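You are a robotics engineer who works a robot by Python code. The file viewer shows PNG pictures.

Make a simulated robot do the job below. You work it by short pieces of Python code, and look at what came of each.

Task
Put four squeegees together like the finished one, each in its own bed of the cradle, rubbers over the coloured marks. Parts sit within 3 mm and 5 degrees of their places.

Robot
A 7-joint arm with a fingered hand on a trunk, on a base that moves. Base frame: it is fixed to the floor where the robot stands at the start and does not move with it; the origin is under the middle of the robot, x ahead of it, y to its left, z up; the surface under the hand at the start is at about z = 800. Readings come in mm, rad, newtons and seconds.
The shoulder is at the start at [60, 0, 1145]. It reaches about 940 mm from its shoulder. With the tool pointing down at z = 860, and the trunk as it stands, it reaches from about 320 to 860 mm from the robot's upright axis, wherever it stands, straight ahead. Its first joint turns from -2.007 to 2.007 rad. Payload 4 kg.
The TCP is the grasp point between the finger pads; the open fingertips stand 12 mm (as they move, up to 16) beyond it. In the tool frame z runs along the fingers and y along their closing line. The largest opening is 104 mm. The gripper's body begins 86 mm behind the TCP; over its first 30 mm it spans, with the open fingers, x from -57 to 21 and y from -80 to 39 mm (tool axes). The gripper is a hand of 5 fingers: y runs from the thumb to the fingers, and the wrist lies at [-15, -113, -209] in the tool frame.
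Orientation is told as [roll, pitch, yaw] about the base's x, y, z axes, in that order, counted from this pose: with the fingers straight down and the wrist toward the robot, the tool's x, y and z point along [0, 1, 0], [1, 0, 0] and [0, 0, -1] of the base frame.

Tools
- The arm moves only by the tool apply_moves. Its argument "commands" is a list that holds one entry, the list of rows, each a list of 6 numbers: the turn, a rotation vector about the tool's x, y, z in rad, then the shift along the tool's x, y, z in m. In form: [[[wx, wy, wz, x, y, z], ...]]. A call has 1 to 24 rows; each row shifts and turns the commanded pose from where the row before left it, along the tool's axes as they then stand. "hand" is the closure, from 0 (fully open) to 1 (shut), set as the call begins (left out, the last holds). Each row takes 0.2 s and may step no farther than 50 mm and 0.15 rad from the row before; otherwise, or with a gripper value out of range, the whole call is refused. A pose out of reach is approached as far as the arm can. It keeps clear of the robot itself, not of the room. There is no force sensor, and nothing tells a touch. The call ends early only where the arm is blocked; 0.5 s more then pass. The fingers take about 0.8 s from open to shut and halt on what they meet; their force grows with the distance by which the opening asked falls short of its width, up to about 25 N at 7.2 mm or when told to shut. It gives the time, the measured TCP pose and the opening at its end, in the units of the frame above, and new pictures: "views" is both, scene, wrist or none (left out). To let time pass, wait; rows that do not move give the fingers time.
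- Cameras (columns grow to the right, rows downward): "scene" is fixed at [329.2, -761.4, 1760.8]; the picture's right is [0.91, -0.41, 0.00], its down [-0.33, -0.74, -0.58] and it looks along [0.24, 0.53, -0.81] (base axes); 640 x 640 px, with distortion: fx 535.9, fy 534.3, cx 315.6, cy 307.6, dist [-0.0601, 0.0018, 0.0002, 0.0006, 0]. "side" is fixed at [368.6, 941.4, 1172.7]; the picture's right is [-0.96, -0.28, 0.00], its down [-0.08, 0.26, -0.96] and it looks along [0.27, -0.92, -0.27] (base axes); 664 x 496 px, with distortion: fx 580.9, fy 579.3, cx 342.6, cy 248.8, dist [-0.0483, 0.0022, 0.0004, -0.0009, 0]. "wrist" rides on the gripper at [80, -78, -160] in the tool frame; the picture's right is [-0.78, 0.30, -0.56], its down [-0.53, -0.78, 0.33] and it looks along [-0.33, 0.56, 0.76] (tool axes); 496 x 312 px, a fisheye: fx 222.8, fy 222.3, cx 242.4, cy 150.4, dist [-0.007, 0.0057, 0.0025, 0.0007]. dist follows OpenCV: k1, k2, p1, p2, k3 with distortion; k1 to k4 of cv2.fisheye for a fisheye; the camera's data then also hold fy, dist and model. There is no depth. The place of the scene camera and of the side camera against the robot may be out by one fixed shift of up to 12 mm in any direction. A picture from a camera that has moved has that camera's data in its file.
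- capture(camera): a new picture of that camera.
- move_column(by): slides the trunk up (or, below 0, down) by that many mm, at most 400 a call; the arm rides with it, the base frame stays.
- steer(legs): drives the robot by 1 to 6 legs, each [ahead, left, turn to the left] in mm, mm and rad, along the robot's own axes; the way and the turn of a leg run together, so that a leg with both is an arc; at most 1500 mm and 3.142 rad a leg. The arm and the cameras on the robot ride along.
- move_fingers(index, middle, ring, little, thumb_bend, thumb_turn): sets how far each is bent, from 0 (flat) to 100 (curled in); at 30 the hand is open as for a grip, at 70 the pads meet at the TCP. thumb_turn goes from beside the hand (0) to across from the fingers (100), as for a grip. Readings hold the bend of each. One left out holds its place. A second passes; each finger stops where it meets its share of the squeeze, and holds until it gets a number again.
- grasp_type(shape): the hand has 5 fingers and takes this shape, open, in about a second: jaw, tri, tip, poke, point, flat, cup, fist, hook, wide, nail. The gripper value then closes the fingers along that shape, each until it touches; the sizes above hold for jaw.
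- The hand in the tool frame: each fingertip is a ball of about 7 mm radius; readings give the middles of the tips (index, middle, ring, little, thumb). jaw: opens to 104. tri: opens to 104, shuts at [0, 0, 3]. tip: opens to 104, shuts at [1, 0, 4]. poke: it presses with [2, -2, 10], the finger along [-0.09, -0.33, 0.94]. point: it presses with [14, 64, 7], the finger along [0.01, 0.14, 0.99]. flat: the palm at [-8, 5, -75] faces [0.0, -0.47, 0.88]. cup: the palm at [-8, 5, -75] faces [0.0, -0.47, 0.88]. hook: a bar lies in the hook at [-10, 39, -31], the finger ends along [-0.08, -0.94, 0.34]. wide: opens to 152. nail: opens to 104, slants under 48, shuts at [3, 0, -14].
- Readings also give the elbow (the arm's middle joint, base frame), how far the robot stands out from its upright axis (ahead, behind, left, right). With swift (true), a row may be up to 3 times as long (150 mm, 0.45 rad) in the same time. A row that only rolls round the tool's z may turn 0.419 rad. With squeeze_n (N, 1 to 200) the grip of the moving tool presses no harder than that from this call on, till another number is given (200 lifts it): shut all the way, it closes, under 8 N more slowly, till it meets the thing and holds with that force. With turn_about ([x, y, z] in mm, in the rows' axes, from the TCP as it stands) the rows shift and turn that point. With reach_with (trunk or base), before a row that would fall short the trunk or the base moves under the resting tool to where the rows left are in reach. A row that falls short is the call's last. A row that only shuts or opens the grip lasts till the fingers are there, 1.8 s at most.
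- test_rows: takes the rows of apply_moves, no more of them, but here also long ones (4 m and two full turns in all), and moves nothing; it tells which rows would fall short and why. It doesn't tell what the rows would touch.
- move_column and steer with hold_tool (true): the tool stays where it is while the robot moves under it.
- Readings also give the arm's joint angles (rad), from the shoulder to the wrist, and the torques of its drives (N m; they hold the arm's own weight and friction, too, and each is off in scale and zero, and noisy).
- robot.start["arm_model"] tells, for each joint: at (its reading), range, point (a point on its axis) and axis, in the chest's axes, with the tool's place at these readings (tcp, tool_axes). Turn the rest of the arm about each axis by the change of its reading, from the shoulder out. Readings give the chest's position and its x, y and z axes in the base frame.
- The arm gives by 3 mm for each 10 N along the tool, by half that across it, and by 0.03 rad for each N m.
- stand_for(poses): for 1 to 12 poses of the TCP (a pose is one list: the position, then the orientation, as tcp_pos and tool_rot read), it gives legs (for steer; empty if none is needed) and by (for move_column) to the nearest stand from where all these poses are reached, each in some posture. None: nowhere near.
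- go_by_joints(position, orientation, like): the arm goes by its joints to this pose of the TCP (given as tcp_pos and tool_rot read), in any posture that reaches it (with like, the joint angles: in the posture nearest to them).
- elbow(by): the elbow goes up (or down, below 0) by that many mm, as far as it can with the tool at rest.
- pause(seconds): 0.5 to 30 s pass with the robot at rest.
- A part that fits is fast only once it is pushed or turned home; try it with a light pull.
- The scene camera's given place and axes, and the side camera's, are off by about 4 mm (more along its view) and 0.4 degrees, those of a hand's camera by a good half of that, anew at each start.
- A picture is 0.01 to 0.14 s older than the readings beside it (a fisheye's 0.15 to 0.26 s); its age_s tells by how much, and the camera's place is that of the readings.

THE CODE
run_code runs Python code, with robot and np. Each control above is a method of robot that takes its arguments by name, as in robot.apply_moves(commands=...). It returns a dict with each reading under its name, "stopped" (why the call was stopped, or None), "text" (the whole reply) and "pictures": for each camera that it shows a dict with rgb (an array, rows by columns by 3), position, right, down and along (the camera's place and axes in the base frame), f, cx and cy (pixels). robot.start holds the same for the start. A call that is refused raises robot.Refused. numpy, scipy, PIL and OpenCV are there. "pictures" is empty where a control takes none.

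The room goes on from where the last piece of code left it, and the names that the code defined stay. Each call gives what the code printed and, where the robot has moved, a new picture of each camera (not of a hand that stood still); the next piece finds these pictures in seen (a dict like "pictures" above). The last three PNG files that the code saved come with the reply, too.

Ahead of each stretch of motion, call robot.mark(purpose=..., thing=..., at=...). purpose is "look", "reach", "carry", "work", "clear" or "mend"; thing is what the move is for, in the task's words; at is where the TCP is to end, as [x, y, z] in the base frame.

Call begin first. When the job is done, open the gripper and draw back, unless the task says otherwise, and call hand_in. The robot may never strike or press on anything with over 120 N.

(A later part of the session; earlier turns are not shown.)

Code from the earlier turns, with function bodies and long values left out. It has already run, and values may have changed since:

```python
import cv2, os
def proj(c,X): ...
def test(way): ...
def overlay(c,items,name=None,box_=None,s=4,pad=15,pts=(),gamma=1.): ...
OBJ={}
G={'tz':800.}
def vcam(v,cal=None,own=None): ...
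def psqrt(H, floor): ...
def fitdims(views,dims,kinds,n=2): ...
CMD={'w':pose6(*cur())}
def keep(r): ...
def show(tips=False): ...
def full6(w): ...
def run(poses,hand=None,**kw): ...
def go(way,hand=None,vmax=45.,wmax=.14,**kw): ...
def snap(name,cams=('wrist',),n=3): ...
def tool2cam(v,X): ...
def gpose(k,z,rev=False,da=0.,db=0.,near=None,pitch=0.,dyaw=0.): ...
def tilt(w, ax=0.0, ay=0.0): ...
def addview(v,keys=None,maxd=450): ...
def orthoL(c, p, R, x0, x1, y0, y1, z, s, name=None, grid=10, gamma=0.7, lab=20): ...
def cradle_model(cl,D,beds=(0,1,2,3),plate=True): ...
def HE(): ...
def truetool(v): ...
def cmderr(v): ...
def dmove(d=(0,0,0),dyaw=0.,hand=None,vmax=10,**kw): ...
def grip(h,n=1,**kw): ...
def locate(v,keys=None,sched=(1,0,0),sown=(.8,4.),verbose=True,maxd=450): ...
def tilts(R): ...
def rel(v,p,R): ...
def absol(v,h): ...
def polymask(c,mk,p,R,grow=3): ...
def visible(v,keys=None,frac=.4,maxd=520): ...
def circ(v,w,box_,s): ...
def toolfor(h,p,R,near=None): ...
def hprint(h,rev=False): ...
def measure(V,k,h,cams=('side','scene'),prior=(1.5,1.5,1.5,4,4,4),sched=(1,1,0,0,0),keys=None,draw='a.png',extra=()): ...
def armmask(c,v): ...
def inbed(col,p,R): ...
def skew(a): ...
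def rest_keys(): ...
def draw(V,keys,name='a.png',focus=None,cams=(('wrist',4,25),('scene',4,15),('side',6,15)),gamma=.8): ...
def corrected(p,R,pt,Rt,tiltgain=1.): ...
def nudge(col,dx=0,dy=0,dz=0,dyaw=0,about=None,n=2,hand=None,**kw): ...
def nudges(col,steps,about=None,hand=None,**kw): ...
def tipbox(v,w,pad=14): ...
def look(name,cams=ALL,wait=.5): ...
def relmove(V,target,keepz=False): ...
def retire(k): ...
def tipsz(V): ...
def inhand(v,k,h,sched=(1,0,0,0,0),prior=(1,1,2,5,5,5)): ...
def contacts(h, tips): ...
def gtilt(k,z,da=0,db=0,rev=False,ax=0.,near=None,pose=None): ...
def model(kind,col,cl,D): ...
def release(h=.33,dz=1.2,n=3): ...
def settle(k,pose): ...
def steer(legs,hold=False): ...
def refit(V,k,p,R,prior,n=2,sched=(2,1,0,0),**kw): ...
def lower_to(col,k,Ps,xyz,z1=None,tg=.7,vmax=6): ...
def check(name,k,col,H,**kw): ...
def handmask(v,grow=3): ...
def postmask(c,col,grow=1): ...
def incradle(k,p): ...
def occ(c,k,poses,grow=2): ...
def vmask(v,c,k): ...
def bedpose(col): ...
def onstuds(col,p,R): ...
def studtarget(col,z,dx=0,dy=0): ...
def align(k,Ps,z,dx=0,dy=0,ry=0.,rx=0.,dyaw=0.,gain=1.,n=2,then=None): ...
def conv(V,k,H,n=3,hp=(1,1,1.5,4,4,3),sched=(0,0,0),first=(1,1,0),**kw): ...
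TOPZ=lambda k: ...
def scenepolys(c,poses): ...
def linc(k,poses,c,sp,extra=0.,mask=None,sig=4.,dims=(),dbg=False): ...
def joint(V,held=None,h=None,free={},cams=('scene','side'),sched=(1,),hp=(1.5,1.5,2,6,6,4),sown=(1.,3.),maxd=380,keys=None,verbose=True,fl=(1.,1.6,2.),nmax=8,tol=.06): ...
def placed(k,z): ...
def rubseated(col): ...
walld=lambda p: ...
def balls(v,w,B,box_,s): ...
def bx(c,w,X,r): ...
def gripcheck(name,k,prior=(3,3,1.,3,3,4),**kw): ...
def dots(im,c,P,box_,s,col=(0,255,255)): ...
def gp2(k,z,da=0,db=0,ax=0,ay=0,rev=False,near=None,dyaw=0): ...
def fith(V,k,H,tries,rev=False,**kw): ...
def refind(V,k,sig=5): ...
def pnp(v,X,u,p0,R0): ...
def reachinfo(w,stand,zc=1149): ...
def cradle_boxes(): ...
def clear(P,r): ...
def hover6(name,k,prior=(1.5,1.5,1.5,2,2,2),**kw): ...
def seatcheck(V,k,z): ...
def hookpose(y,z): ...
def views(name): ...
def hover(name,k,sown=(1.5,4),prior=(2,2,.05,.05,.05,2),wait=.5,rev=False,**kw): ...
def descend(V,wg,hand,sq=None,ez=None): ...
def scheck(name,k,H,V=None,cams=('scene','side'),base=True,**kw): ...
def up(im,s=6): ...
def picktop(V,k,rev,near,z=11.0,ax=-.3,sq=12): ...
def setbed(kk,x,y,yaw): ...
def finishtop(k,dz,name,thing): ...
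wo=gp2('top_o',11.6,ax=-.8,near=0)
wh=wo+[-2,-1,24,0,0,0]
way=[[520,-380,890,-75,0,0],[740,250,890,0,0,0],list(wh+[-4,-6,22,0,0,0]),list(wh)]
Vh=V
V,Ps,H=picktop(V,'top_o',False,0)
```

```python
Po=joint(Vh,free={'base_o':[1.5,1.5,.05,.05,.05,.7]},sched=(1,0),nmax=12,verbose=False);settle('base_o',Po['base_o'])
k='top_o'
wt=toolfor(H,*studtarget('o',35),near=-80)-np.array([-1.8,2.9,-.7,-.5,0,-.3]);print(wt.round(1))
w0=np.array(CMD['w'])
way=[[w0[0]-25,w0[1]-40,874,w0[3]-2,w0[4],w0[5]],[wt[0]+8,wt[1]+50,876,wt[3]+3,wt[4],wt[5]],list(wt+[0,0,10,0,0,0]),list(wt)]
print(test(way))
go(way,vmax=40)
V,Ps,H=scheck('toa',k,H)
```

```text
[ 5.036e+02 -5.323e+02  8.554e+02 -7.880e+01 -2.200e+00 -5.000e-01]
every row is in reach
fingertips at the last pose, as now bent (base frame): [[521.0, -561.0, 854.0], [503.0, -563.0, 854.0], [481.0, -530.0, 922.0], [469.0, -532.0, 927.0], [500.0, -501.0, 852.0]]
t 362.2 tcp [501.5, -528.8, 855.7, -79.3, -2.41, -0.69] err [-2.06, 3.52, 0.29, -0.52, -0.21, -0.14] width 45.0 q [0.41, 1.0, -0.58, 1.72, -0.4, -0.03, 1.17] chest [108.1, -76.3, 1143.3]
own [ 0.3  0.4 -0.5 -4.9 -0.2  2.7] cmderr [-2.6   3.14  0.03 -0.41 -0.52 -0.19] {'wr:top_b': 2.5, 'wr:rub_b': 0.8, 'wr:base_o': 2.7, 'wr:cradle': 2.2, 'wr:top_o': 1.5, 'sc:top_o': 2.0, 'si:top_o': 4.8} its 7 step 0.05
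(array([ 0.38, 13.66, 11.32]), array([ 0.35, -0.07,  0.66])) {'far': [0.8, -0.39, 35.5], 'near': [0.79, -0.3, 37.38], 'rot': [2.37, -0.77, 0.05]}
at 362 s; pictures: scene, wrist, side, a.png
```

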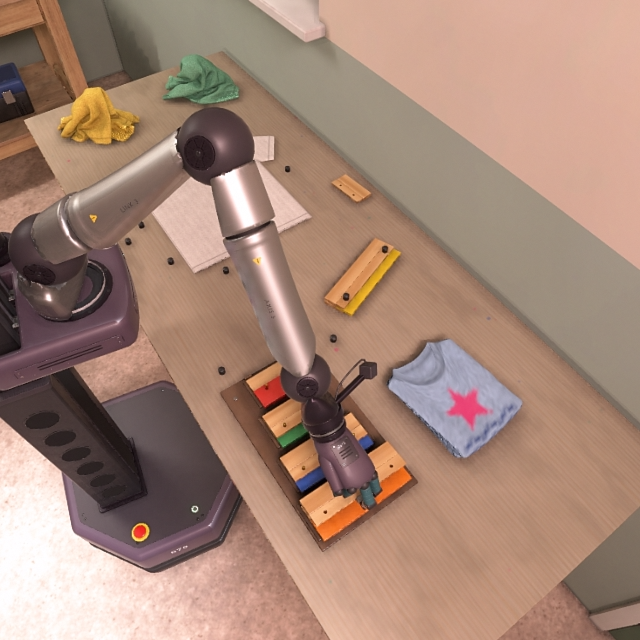

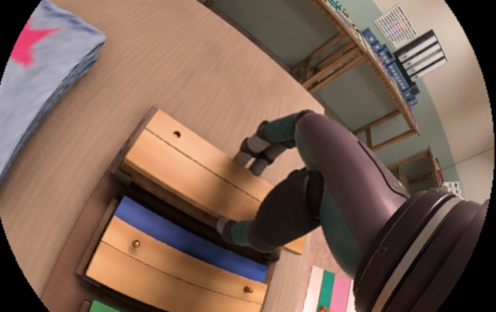

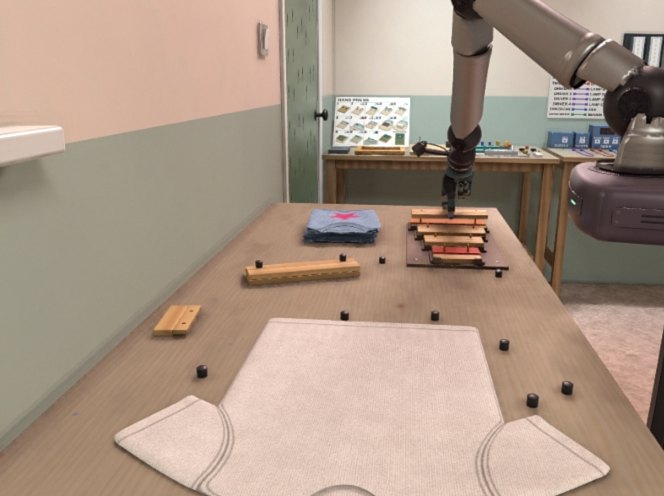

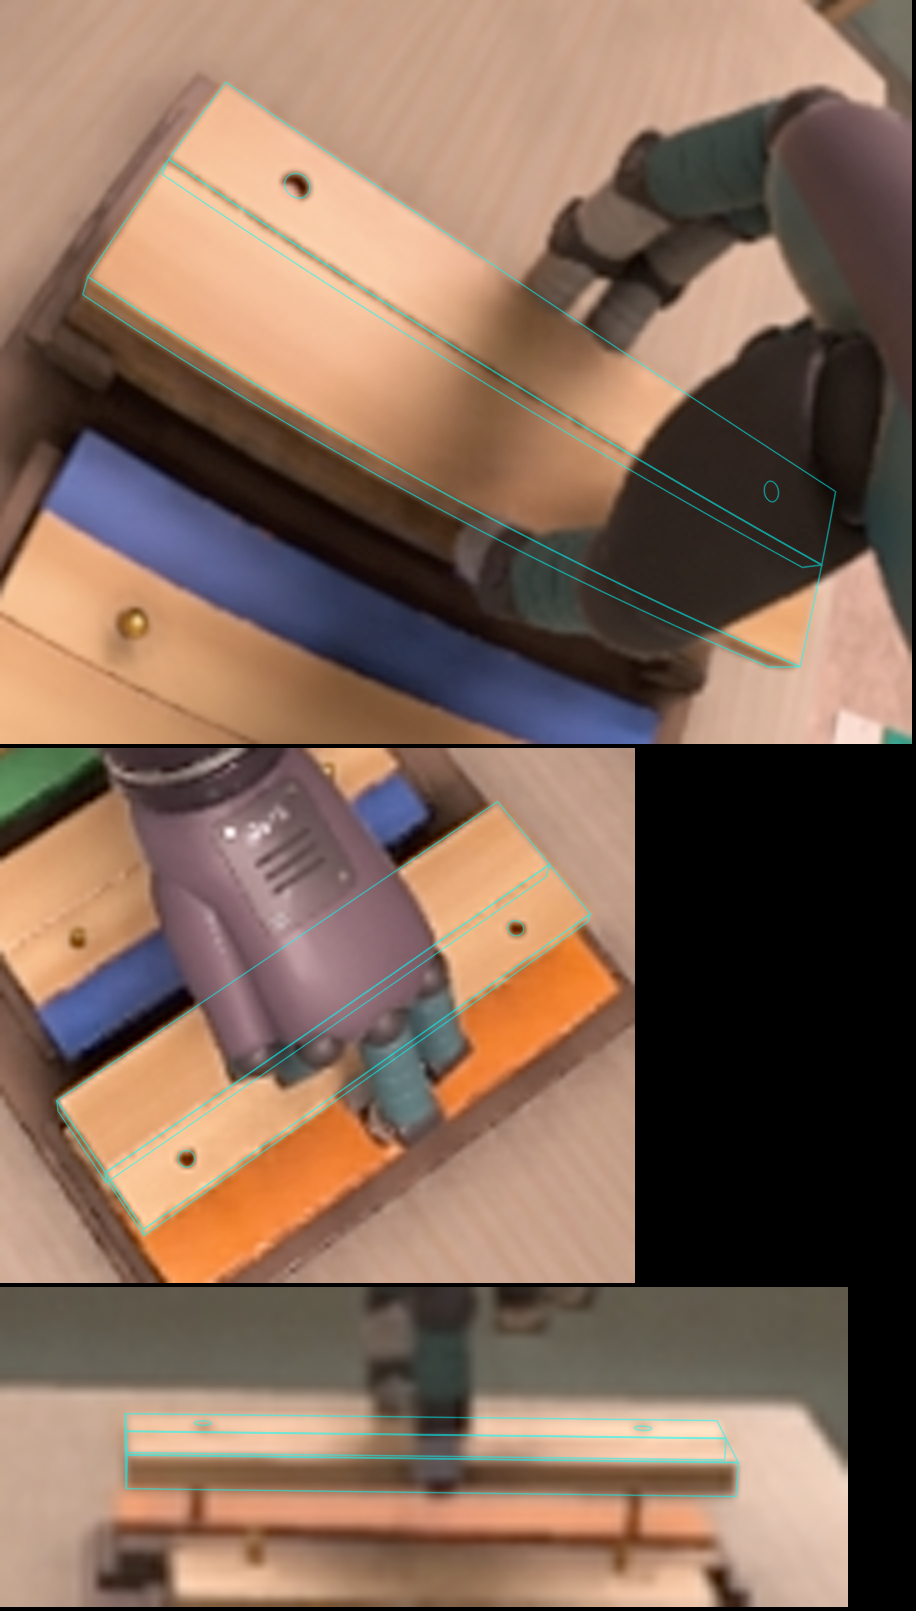

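```python
align(k,Ps,29.7,n=2)
V,Ps,H=scheck('tob',k,H)
```

```text
t 363.6 tcp [501.7, -530.7, 848.4, -79.3, 0.0, 0.29] err [-2.64, 2.29, -0.72, -0.45, -0.16, 0.01] width 45.0 q [0.49, 0.98, -0.49, 1.7, -0.43, -0.0, 1.14] chest [108.0, -76.3, 1143.3]
own [ 0.6  0.6 -1.6 -5.8  0.8  2.2] cmderr [-2.67  2.88 -0.09 -0.39 -0.45 -0.12] {'wr:top_b': 3.0, 'wr:rub_b': 2.0, 'wr:rub_o': 1.3, 'wr:base_o': 2.2, 'wr:cradle': 2.1, 'wr:top_o': 1.6, 'sc:top_o': 2.2, 'si:top_o': 2.5} its 6 step 0.06
(array([ 0.47, 13.69, 11.21]), array([-0.01,  0.07,  0.58])) {'far': [-0.0, 0.11, 29.83], 'near': [-0.0, 0.41, 29.28], 'rot': [0.3, 0.23, 0.12]}
at 364 s; pictures: scene, wrist, side, a.png
```

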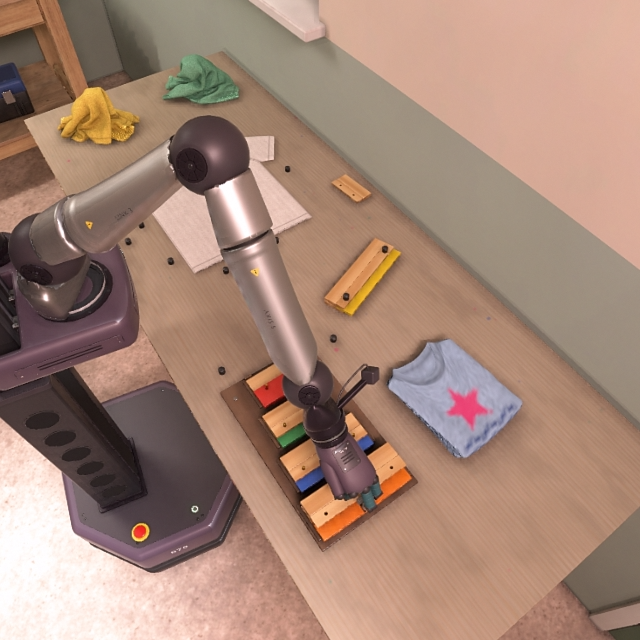

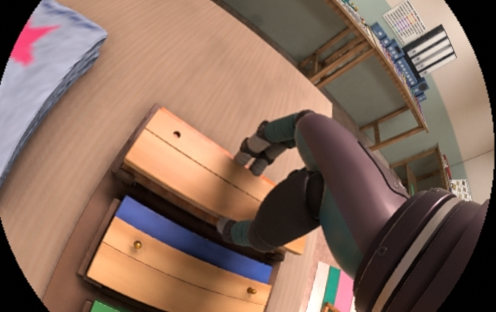

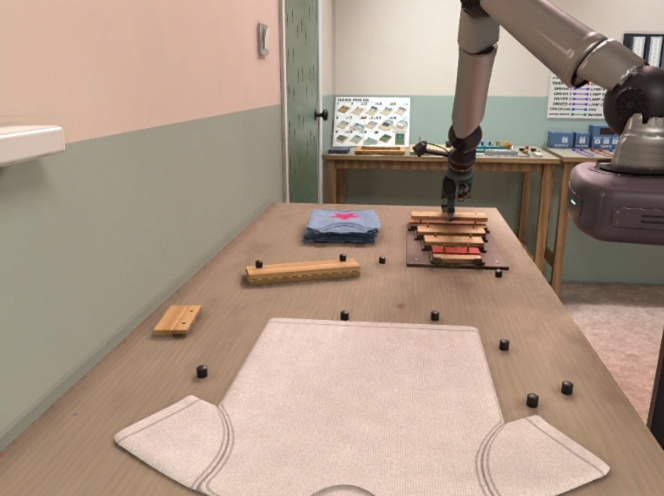

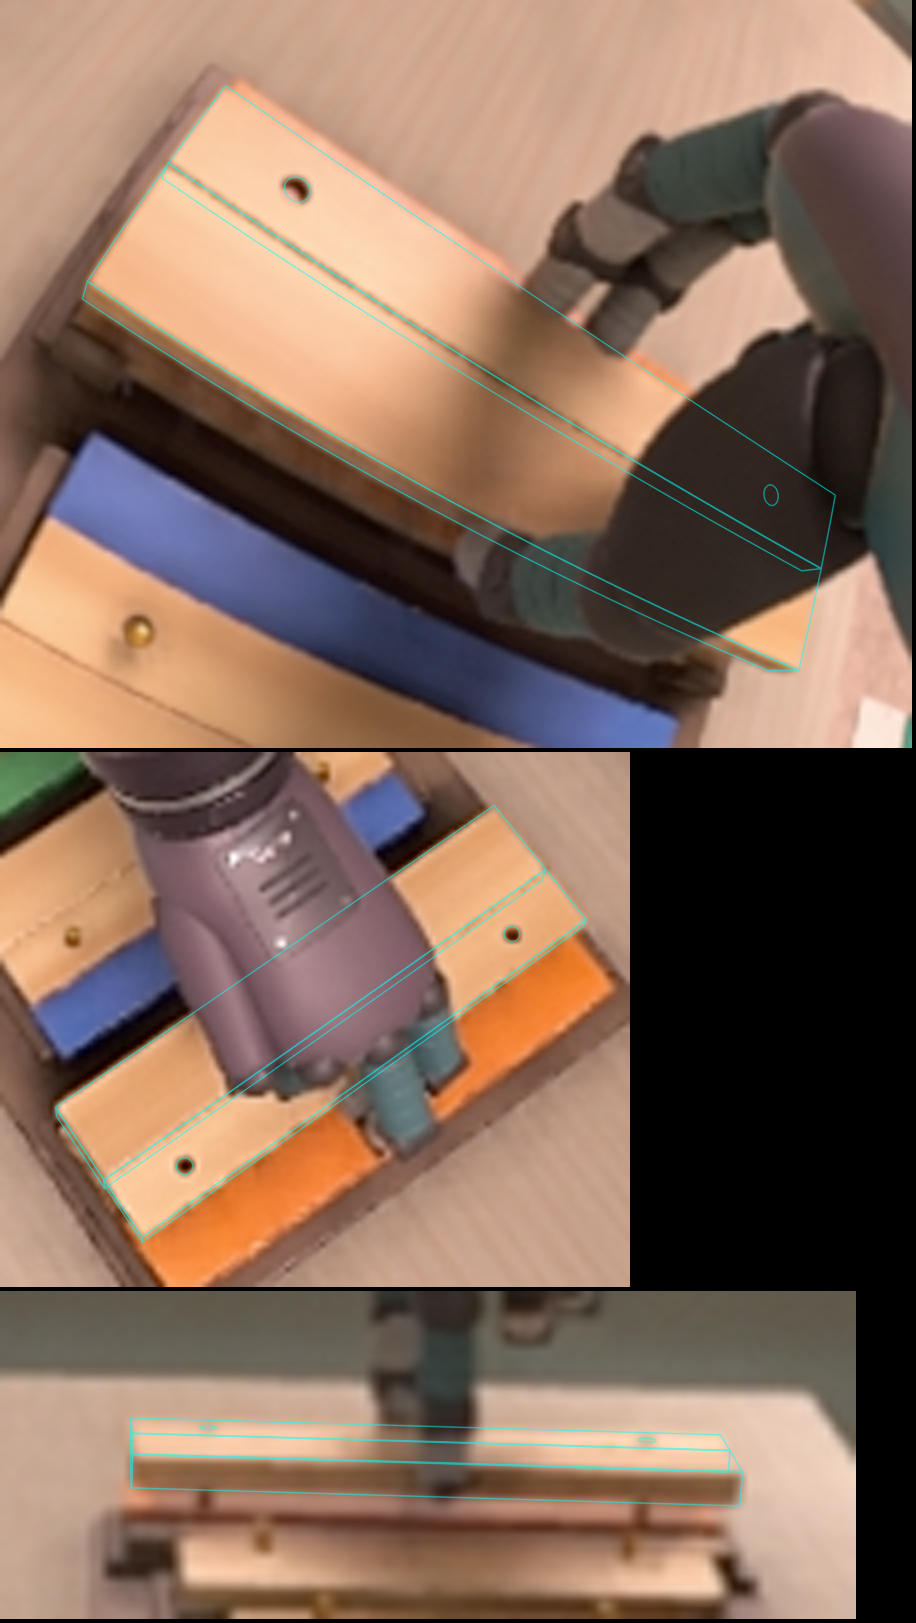

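```python
nudges('o',[(0,-.15,-1),(0,-.2,-2.8),(0,-.2,-5),(0,-.2,-7)])
V,Ps,H=scheck('toc',k,H)
```

```text
t 365.4 tcp [501.9, -530.2, 842.5, -79.3, 0.0, 0.29] err [-2.41, 2.59, 0.38, -0.45, -0.16, 0.01] width 45.0 q [0.49, 1.0, -0.5, 1.69, -0.42, -0.01, 1.15] chest [108.0, -76.3, 1143.3]
own [-0.3  0.1  0.2 -1.3  1.5  2.5] cmderr [-2.62  2.93 -0.65 -0.39 -0.27 -0.03] {'wr:top_b': 2.2, 'wr:rub_b': 1.3, 'wr:rub_o': 1.2, 'wr:base_o': 1.7, 'wr:cradle': 2.5, 'wr:top_o': 0.8, 'sc:top_o': 1.2, 'si:top_o': 2.3} its 3 step 0.04
(array([ 0.44, 13.61, 11.51]), array([ 0.28, -0.11,  0.65])) {'far': [-0.04, -0.15, 21.82], 'near': [-0.04, -0.05, 21.5], 'rot': [-0.16, 0.13, 0.04]}
at 365 s; pictures: scene, wrist, side, a.png
```

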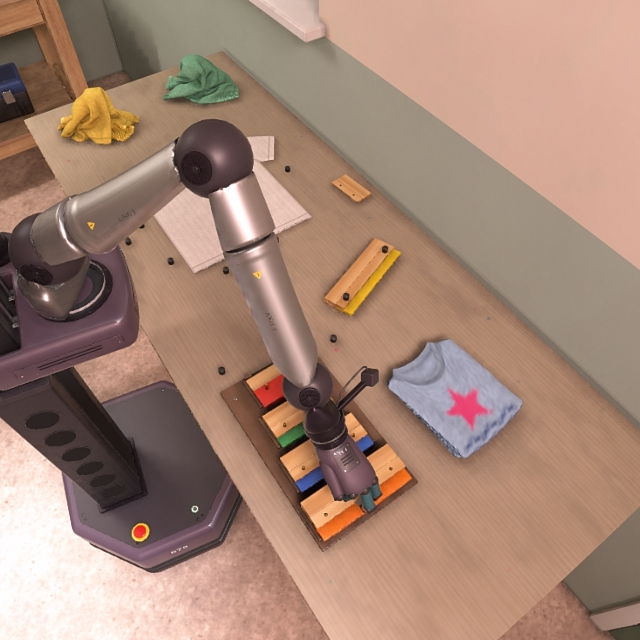

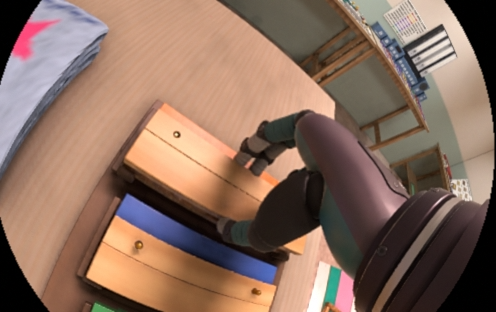

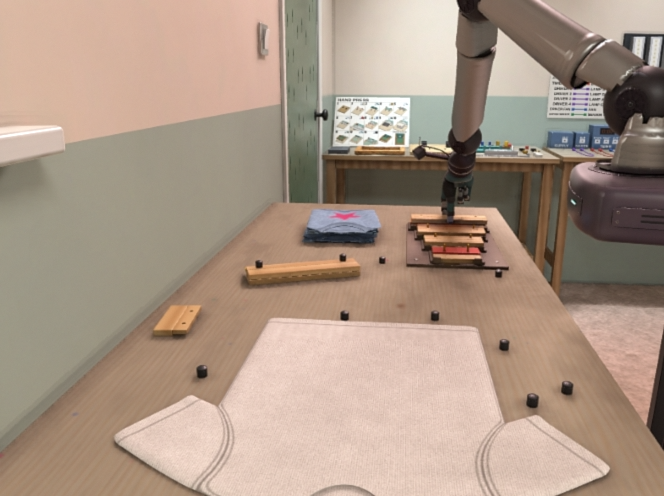

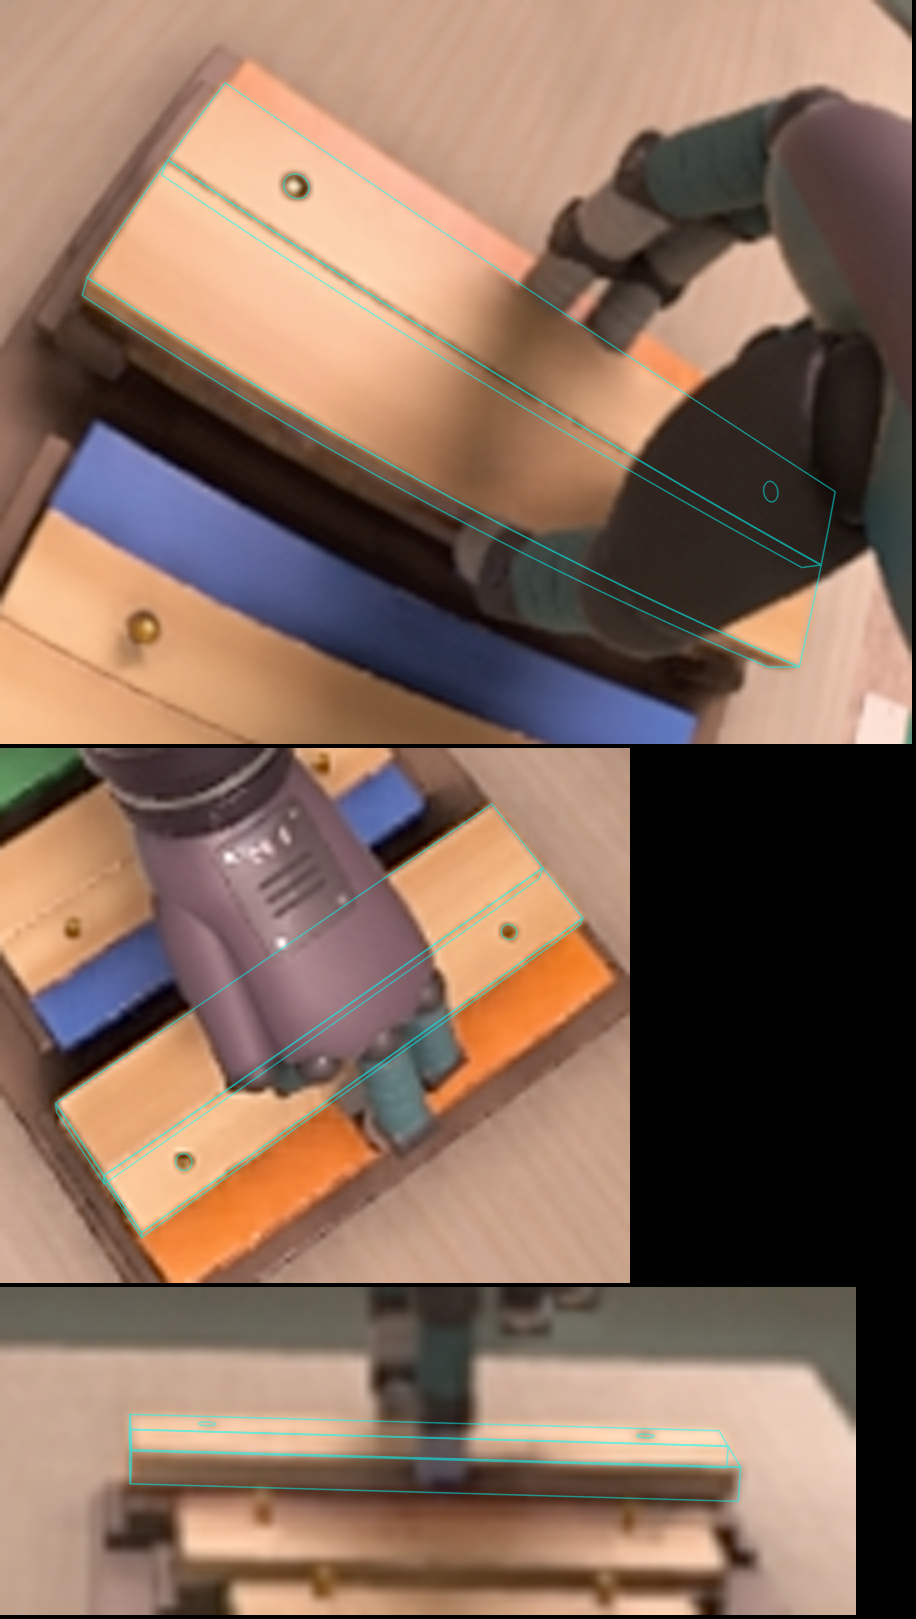

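```python
V,Ps=finishtop(k,-5.7,'tod','orange squeegee top half')
```

```text
t 368.8 tcp [502.4, -529.1, 869.6, -79.35, 0.06, 0.4] err [-1.91, 3.69, 0.18, -0.5, -0.1, 0.13] width 58.3 q [0.5, 0.93, -0.47, 1.71, -0.43, 0.04, 1.12] chest [107.9, -76.3, 1143.3]
own [ 0.2  1.8  0.3 -3.1 -0.1  1.3] cmderr [-2.51  2.9  -0.47 -0.33 -0.37 -0.07] {'wr:top_o': 1.3, 'wr:top_b': 1.8, 'wr:rub_b': 1.6, 'wr:rub_o': 1.0, 'wr:base_o': 1.0, 'wr:cradle': 1.8, 'sc:top_o': 3.9, 'sc:base_o': 0.0, 'si:top_o': 2.3, 'si:base_o': 0.1} its 14 step 0.27
{'far': [-0.23, -0.12, 11.29], 'near': [-0.23, -0.04, 11.52], 'rot': [-0.24, -0.09, 0.03]} (array([ 0.61,  0.31, -0.  ]), array([0.  , 0.  , 0.17]))
at 369 s; pictures: scene, wrist, side, a.png
```

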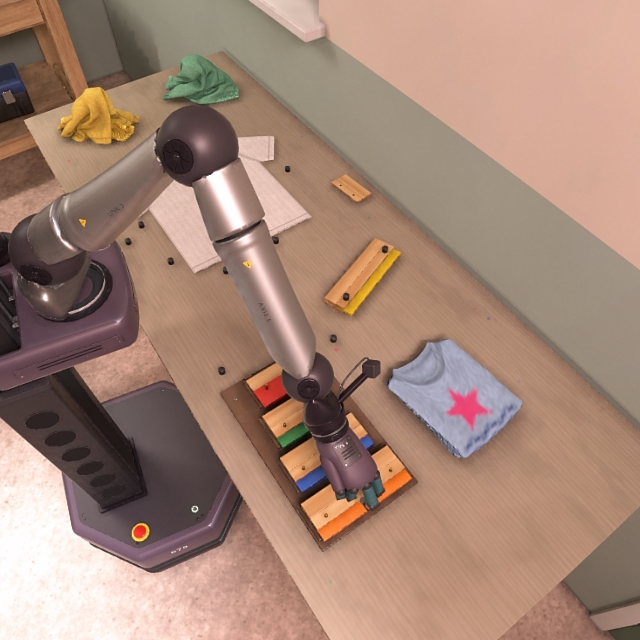

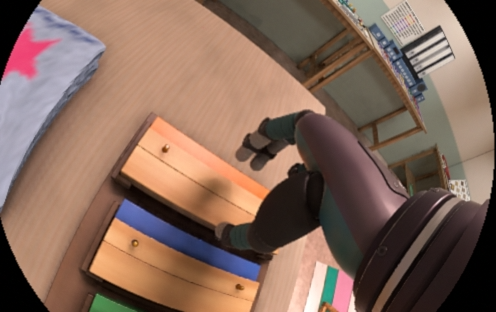

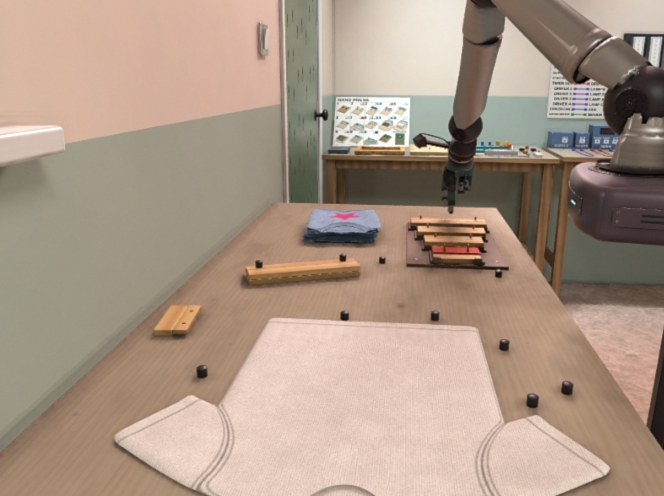

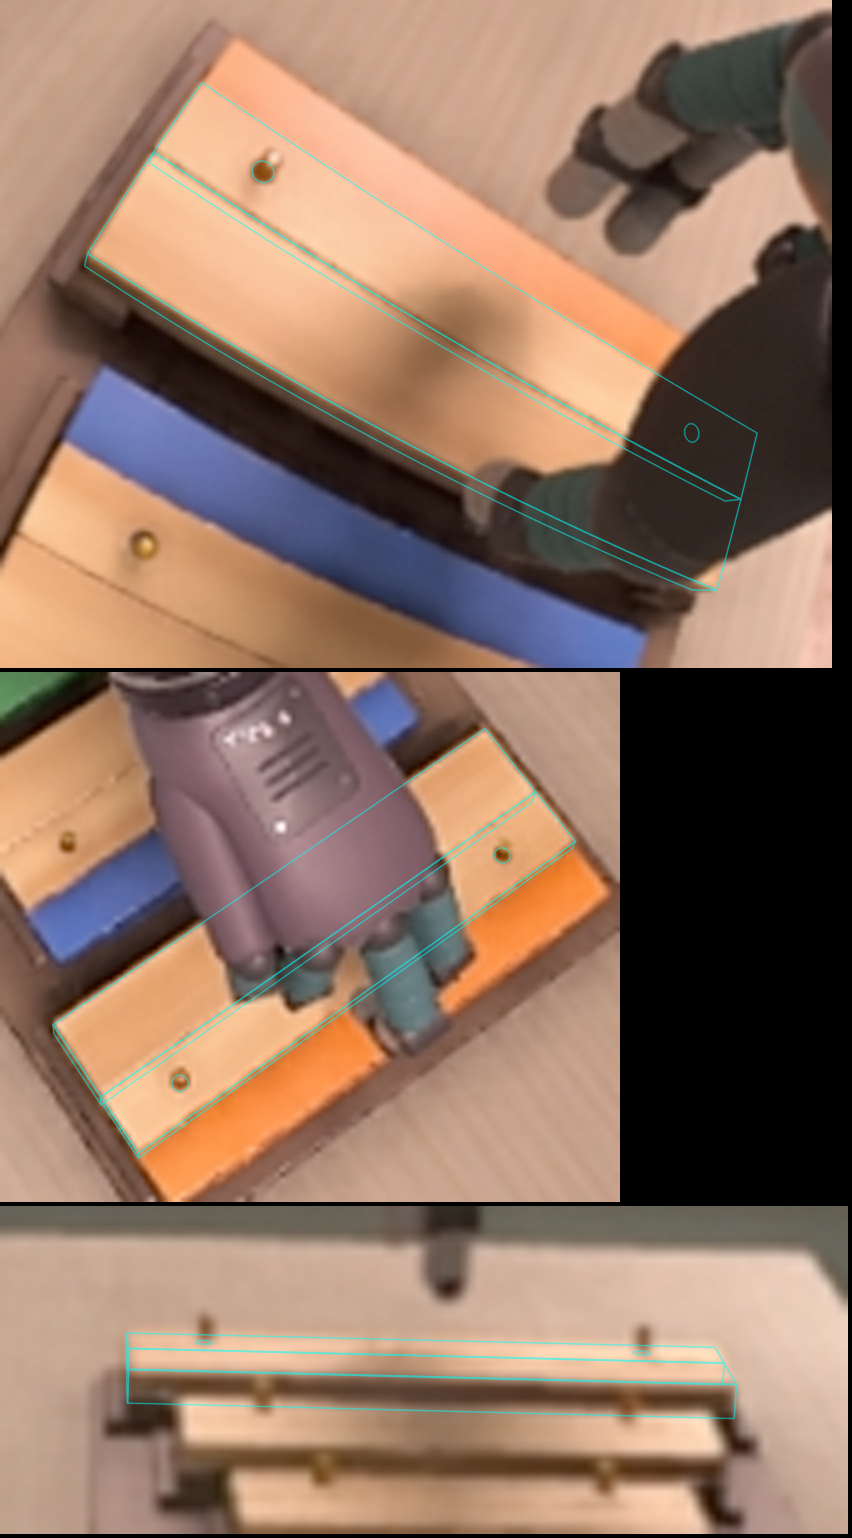

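```python
Vh=views('toh')
B=[([9,y,z],.2) for y in (50,55,60,65,70) for z in range(-90,11,10)]
im=balls(Vh['side'],Vh['wrist'],B,np.array([60,250,190,380]),7)
cv2.imwrite('a.png',im[...,::-1]) if im.dtype==np.uint8 else print(im.dtype)
# wall foot line check
c=vcam(Vh['side']);c2=vcam(Vh['scene'])
def wallpts(c,box_,s):
    im=overlay(c,[],box_=box_,s=s,gamma=.8)
    for y in range(0,420,20):
        p=np.array([900.,y,G['tz']]);n=np.array([1,.19,0]);n/=np.linalg.norm(n);p=p+n*walld(p)
        u=proj(c,p);q=((u-box_[:2]+.5)*s-.5).round().astype(int);cv2.circle(im,(int(q[0]),int(q[1])),2,(0,255,255),-1)
    return im
cv2.imwrite('b.png',wallpts(vcam(V['side']),np.array([30,260,230,420]),5)[...,::-1])
cv2.imwrite('c.png',wallpts(vcam(V['scene']),np.array([270,90,440,260]),6)[...,::-1])
```

```text
at 369 s; pictures: a.png, b.png, c.png
```

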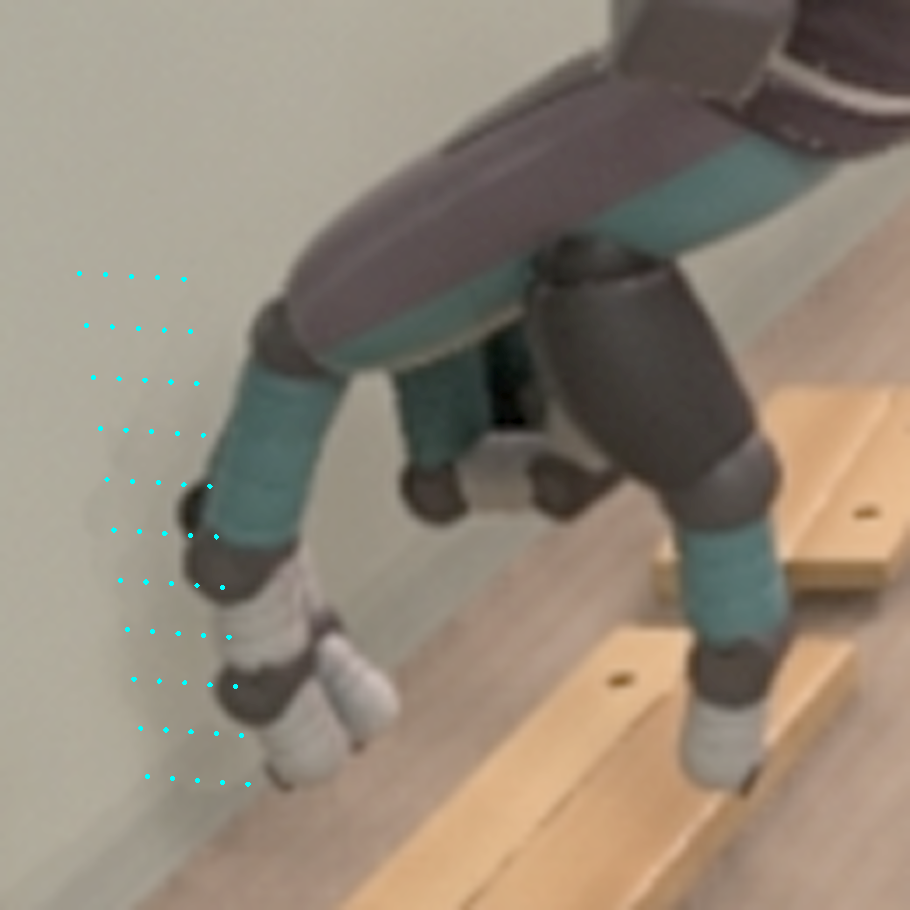

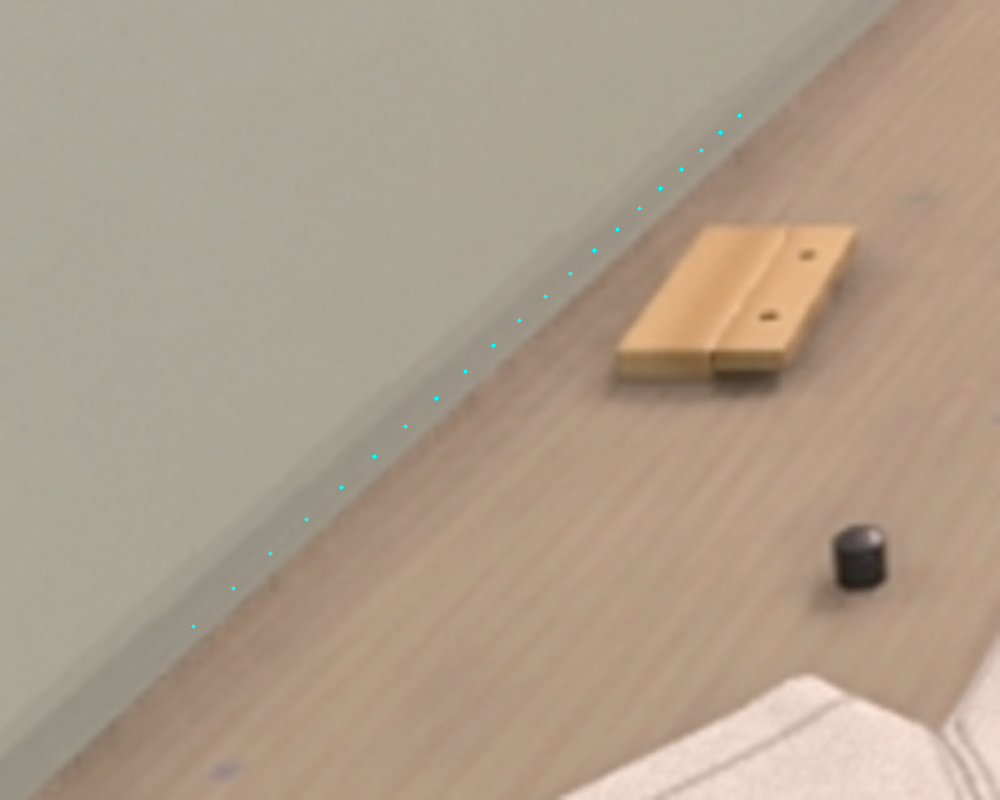

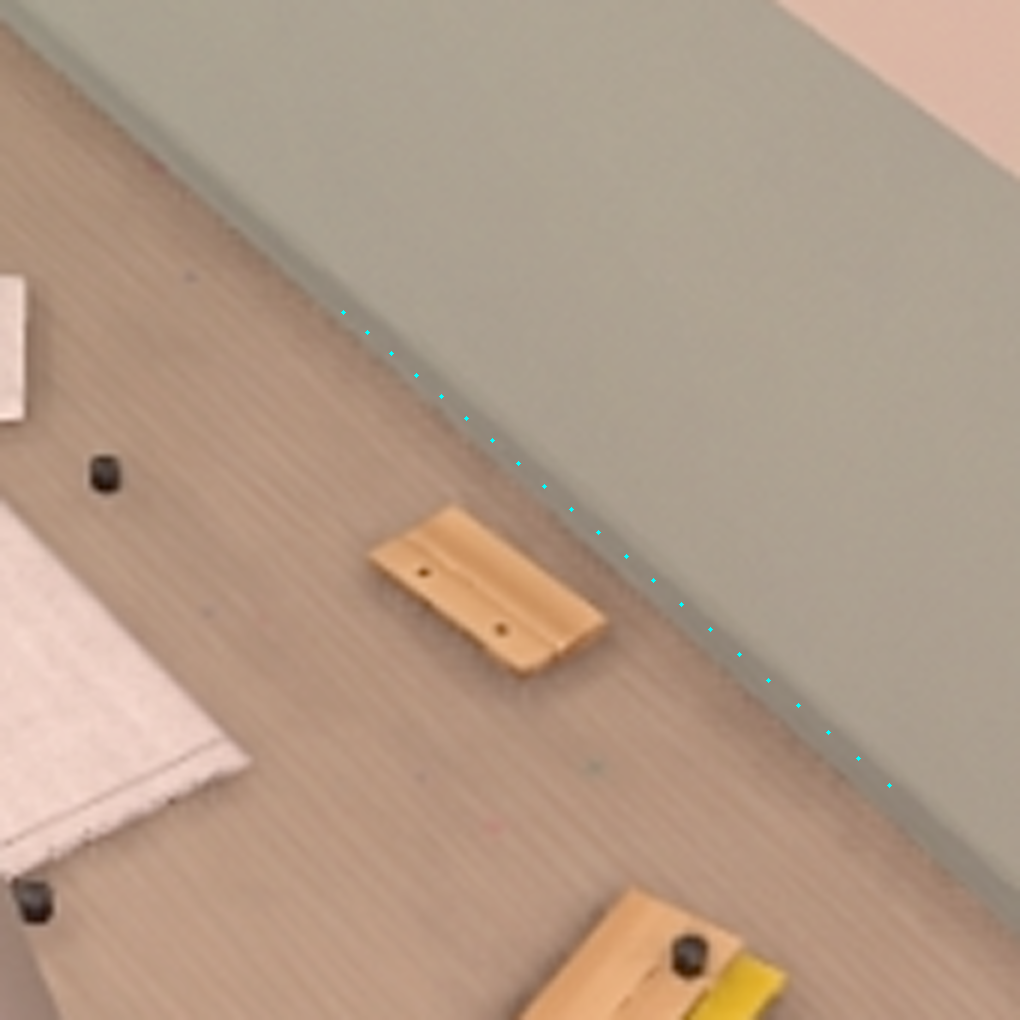

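```python
k='top_r'
wr=gp2(k,11.6,ax=-2,rev=True,near=17);wh=wr+[-3-5,-.5-1,24,0,0,0];print(wr.round(1))
w0=np.array(CMD['w'])
way=[[w0[0]+25,w0[1]+60,886,-76,0,0],[790,110,886,10,-1,0],list(wh+[-6,-4,22,0,0,0]),list(wh)]
print(test(way))
robot.mark(purpose='reach',thing='red squeegee top half',at=[float(x) for x in wr[:3]])
go(way)
V=hover('trh',k,rev=True)
t,R=truetool(V['wrist']);print('knuckle to wall',walld(t+R@[-10,58,-45])-9)
```

```text
[851.9 180.6 813.1  16.5  -2.   -0. ]
every row is in reach
fingertips at the last pose, as now bent (base frame): [[875.0, 197.0, 833.0], [881.0, 180.0, 833.0], [842.0, 152.0, 892.0], [844.0, 140.0, 898.0], [808.0, 168.0, 832.0]]
t 374.6 tcp [847.4, 178.7, 837.0, 15.7, -1.83, -0.06] err [3.46, -0.43, -0.06, -0.76, 0.17, -0.06] width 58.3 q [-0.24, 1.24, 0.22, 1.01, -0.77, 0.27, 0.64] chest [109.8, -74.5, 1145.3]
  bend [48.0, 48.0, 95.0, 96.0, 47.0, 100.0] tips [[9.1, 36.1, 3.4], [-8.6, 35.7, 3.9], [-25.3, -7.4, -55.8], [-37.4, -7.7, -61.2], [0.3, -36.9, 3.2]] tau [-1.04, -22.66, 0.34, -8.84, -0.26, -0.9, -0.32]
own [-0.4 -0.8  0.6  3.  -3.2 -1.7] cmderr [ 2.13 -1.08 -0.51 -0.74 -0.13  0.03] {'wr:top_r': 1.2, 'wr:cap_5': 3.7, 'sc:top_r': 0.8, 'si:top_r': 2.8} its 6 step 0.03
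moved [ 0.22 -0.07 -0.01] -0.15 tips over table [33.  32.5 30.5] tips in part [[8.1, -44.6, 33.0], [-9.6, -44.1, 32.5], [0.0, 28.4, 30.5]]
knuckle to wall 11.656682939020104
at 375 s; pictures: scene, wrist, side, a.png
```

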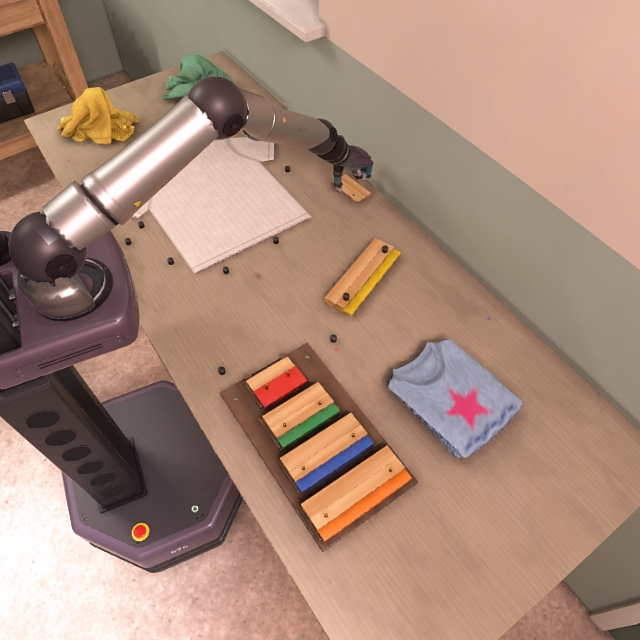

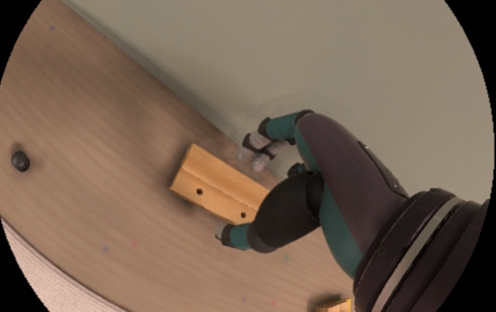

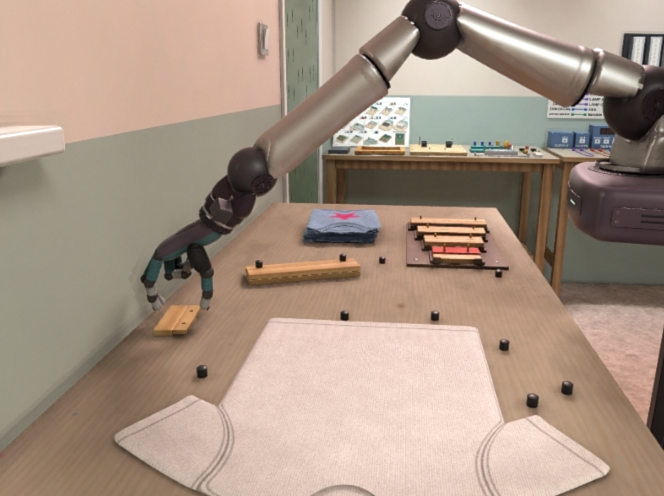

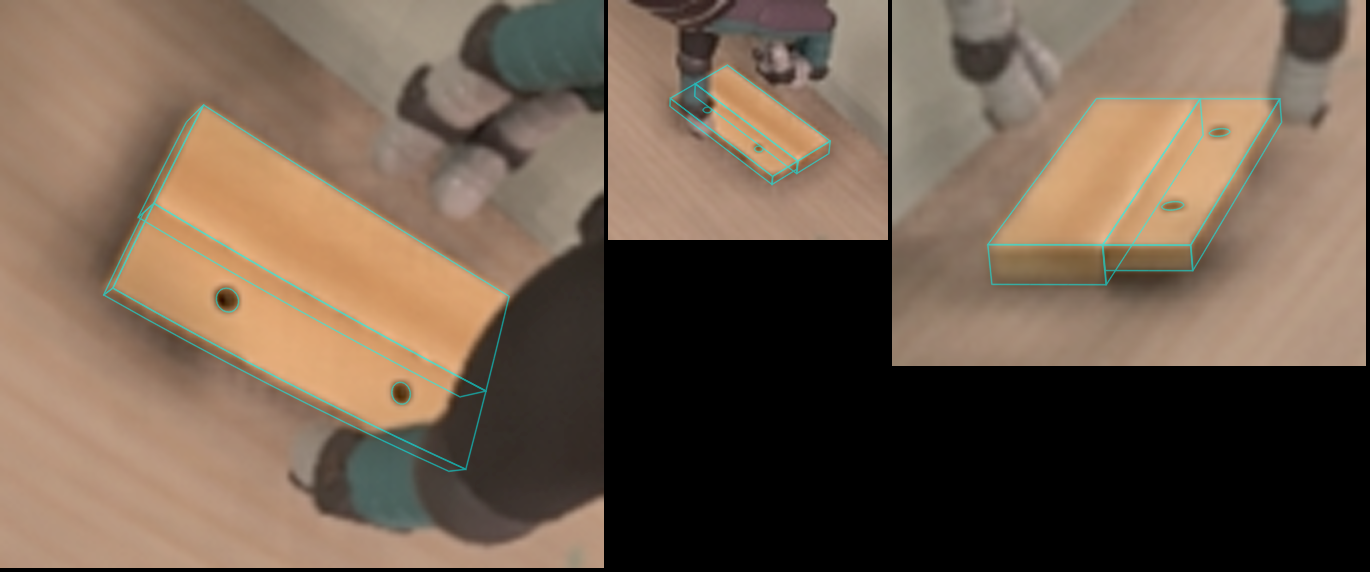

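```python
Vh=V
V,Ps,H=picktop(V,'top_r',True,17,z=11.0,ax=-.7)
```

```text
t 376.8 tcp [853.3, 181.2, 810.9, 16.67, -0.52, 0.0] err [3.26, -0.41, -2.08, -0.38, 0.06, 0.03] width 46.5 q [-0.22, 1.33, 0.28, 0.92, -0.76, 0.31, 0.56] chest [109.8, -74.5, 1145.3]
  bend [52.0, 52.0, 97.0, 98.0, 52.0, 100.0] tips [[9.5, 29.8, 3.8], [-9.1, 29.9, 3.9], [-25.1, -6.9, -57.3], [-35.8, -7.4, -65.3], [-0.1, -32.0, 2.7]] tau [-1.06, -22.37, 0.49, -8.74, -0.3, -1.05, -0.28]
t 378.6 tcp [854.0, 183.0, 838.1, 16.67, -0.63, -0.0] err [3.96, 1.39, -0.88, -0.38, -0.06, 0.03] width 45.4 q [-0.21, 1.27, 0.3, 0.95, -0.75, 0.34, 0.55] chest [109.9, -74.5, 1145.3]
  bend [53.0, 53.0, 100.0, 100.0, 52.0, 100.0] tips [[9.2, 29.0, 3.8], [-8.5, 28.9, 3.5], [-24.5, -5.3, -65.7], [-36.7, -6.0, -69.5], [-0.1, -32.0, 2.7]] tau [-1.06, -22.87, 0.85, -8.99, -0.31, -0.98, -0.29]
own [ 1.   0.2  0.6 -0.6 -2.4 -0.8] cmderr [ 2.54  0.07 -0.12 -0.32 -0.2   0.01] {'wr:cap_5': 4.3, 'wr:top_r': 1.6, 'sc:top_r': 0.8, 'si:top_r': 1.8} its 15 step 0.21
(array([  0.71, -16.8 ,  10.7 ]), array([0.87, 0.81, 0.25])) [0.78 0.1 ] [[8.8, -45.7, 7.5], [-8.9, -45.6, 8.0], [-0.8, 15.3, 7.8]]
at 379 s; pictures: scene, wrist, side, a.png
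```

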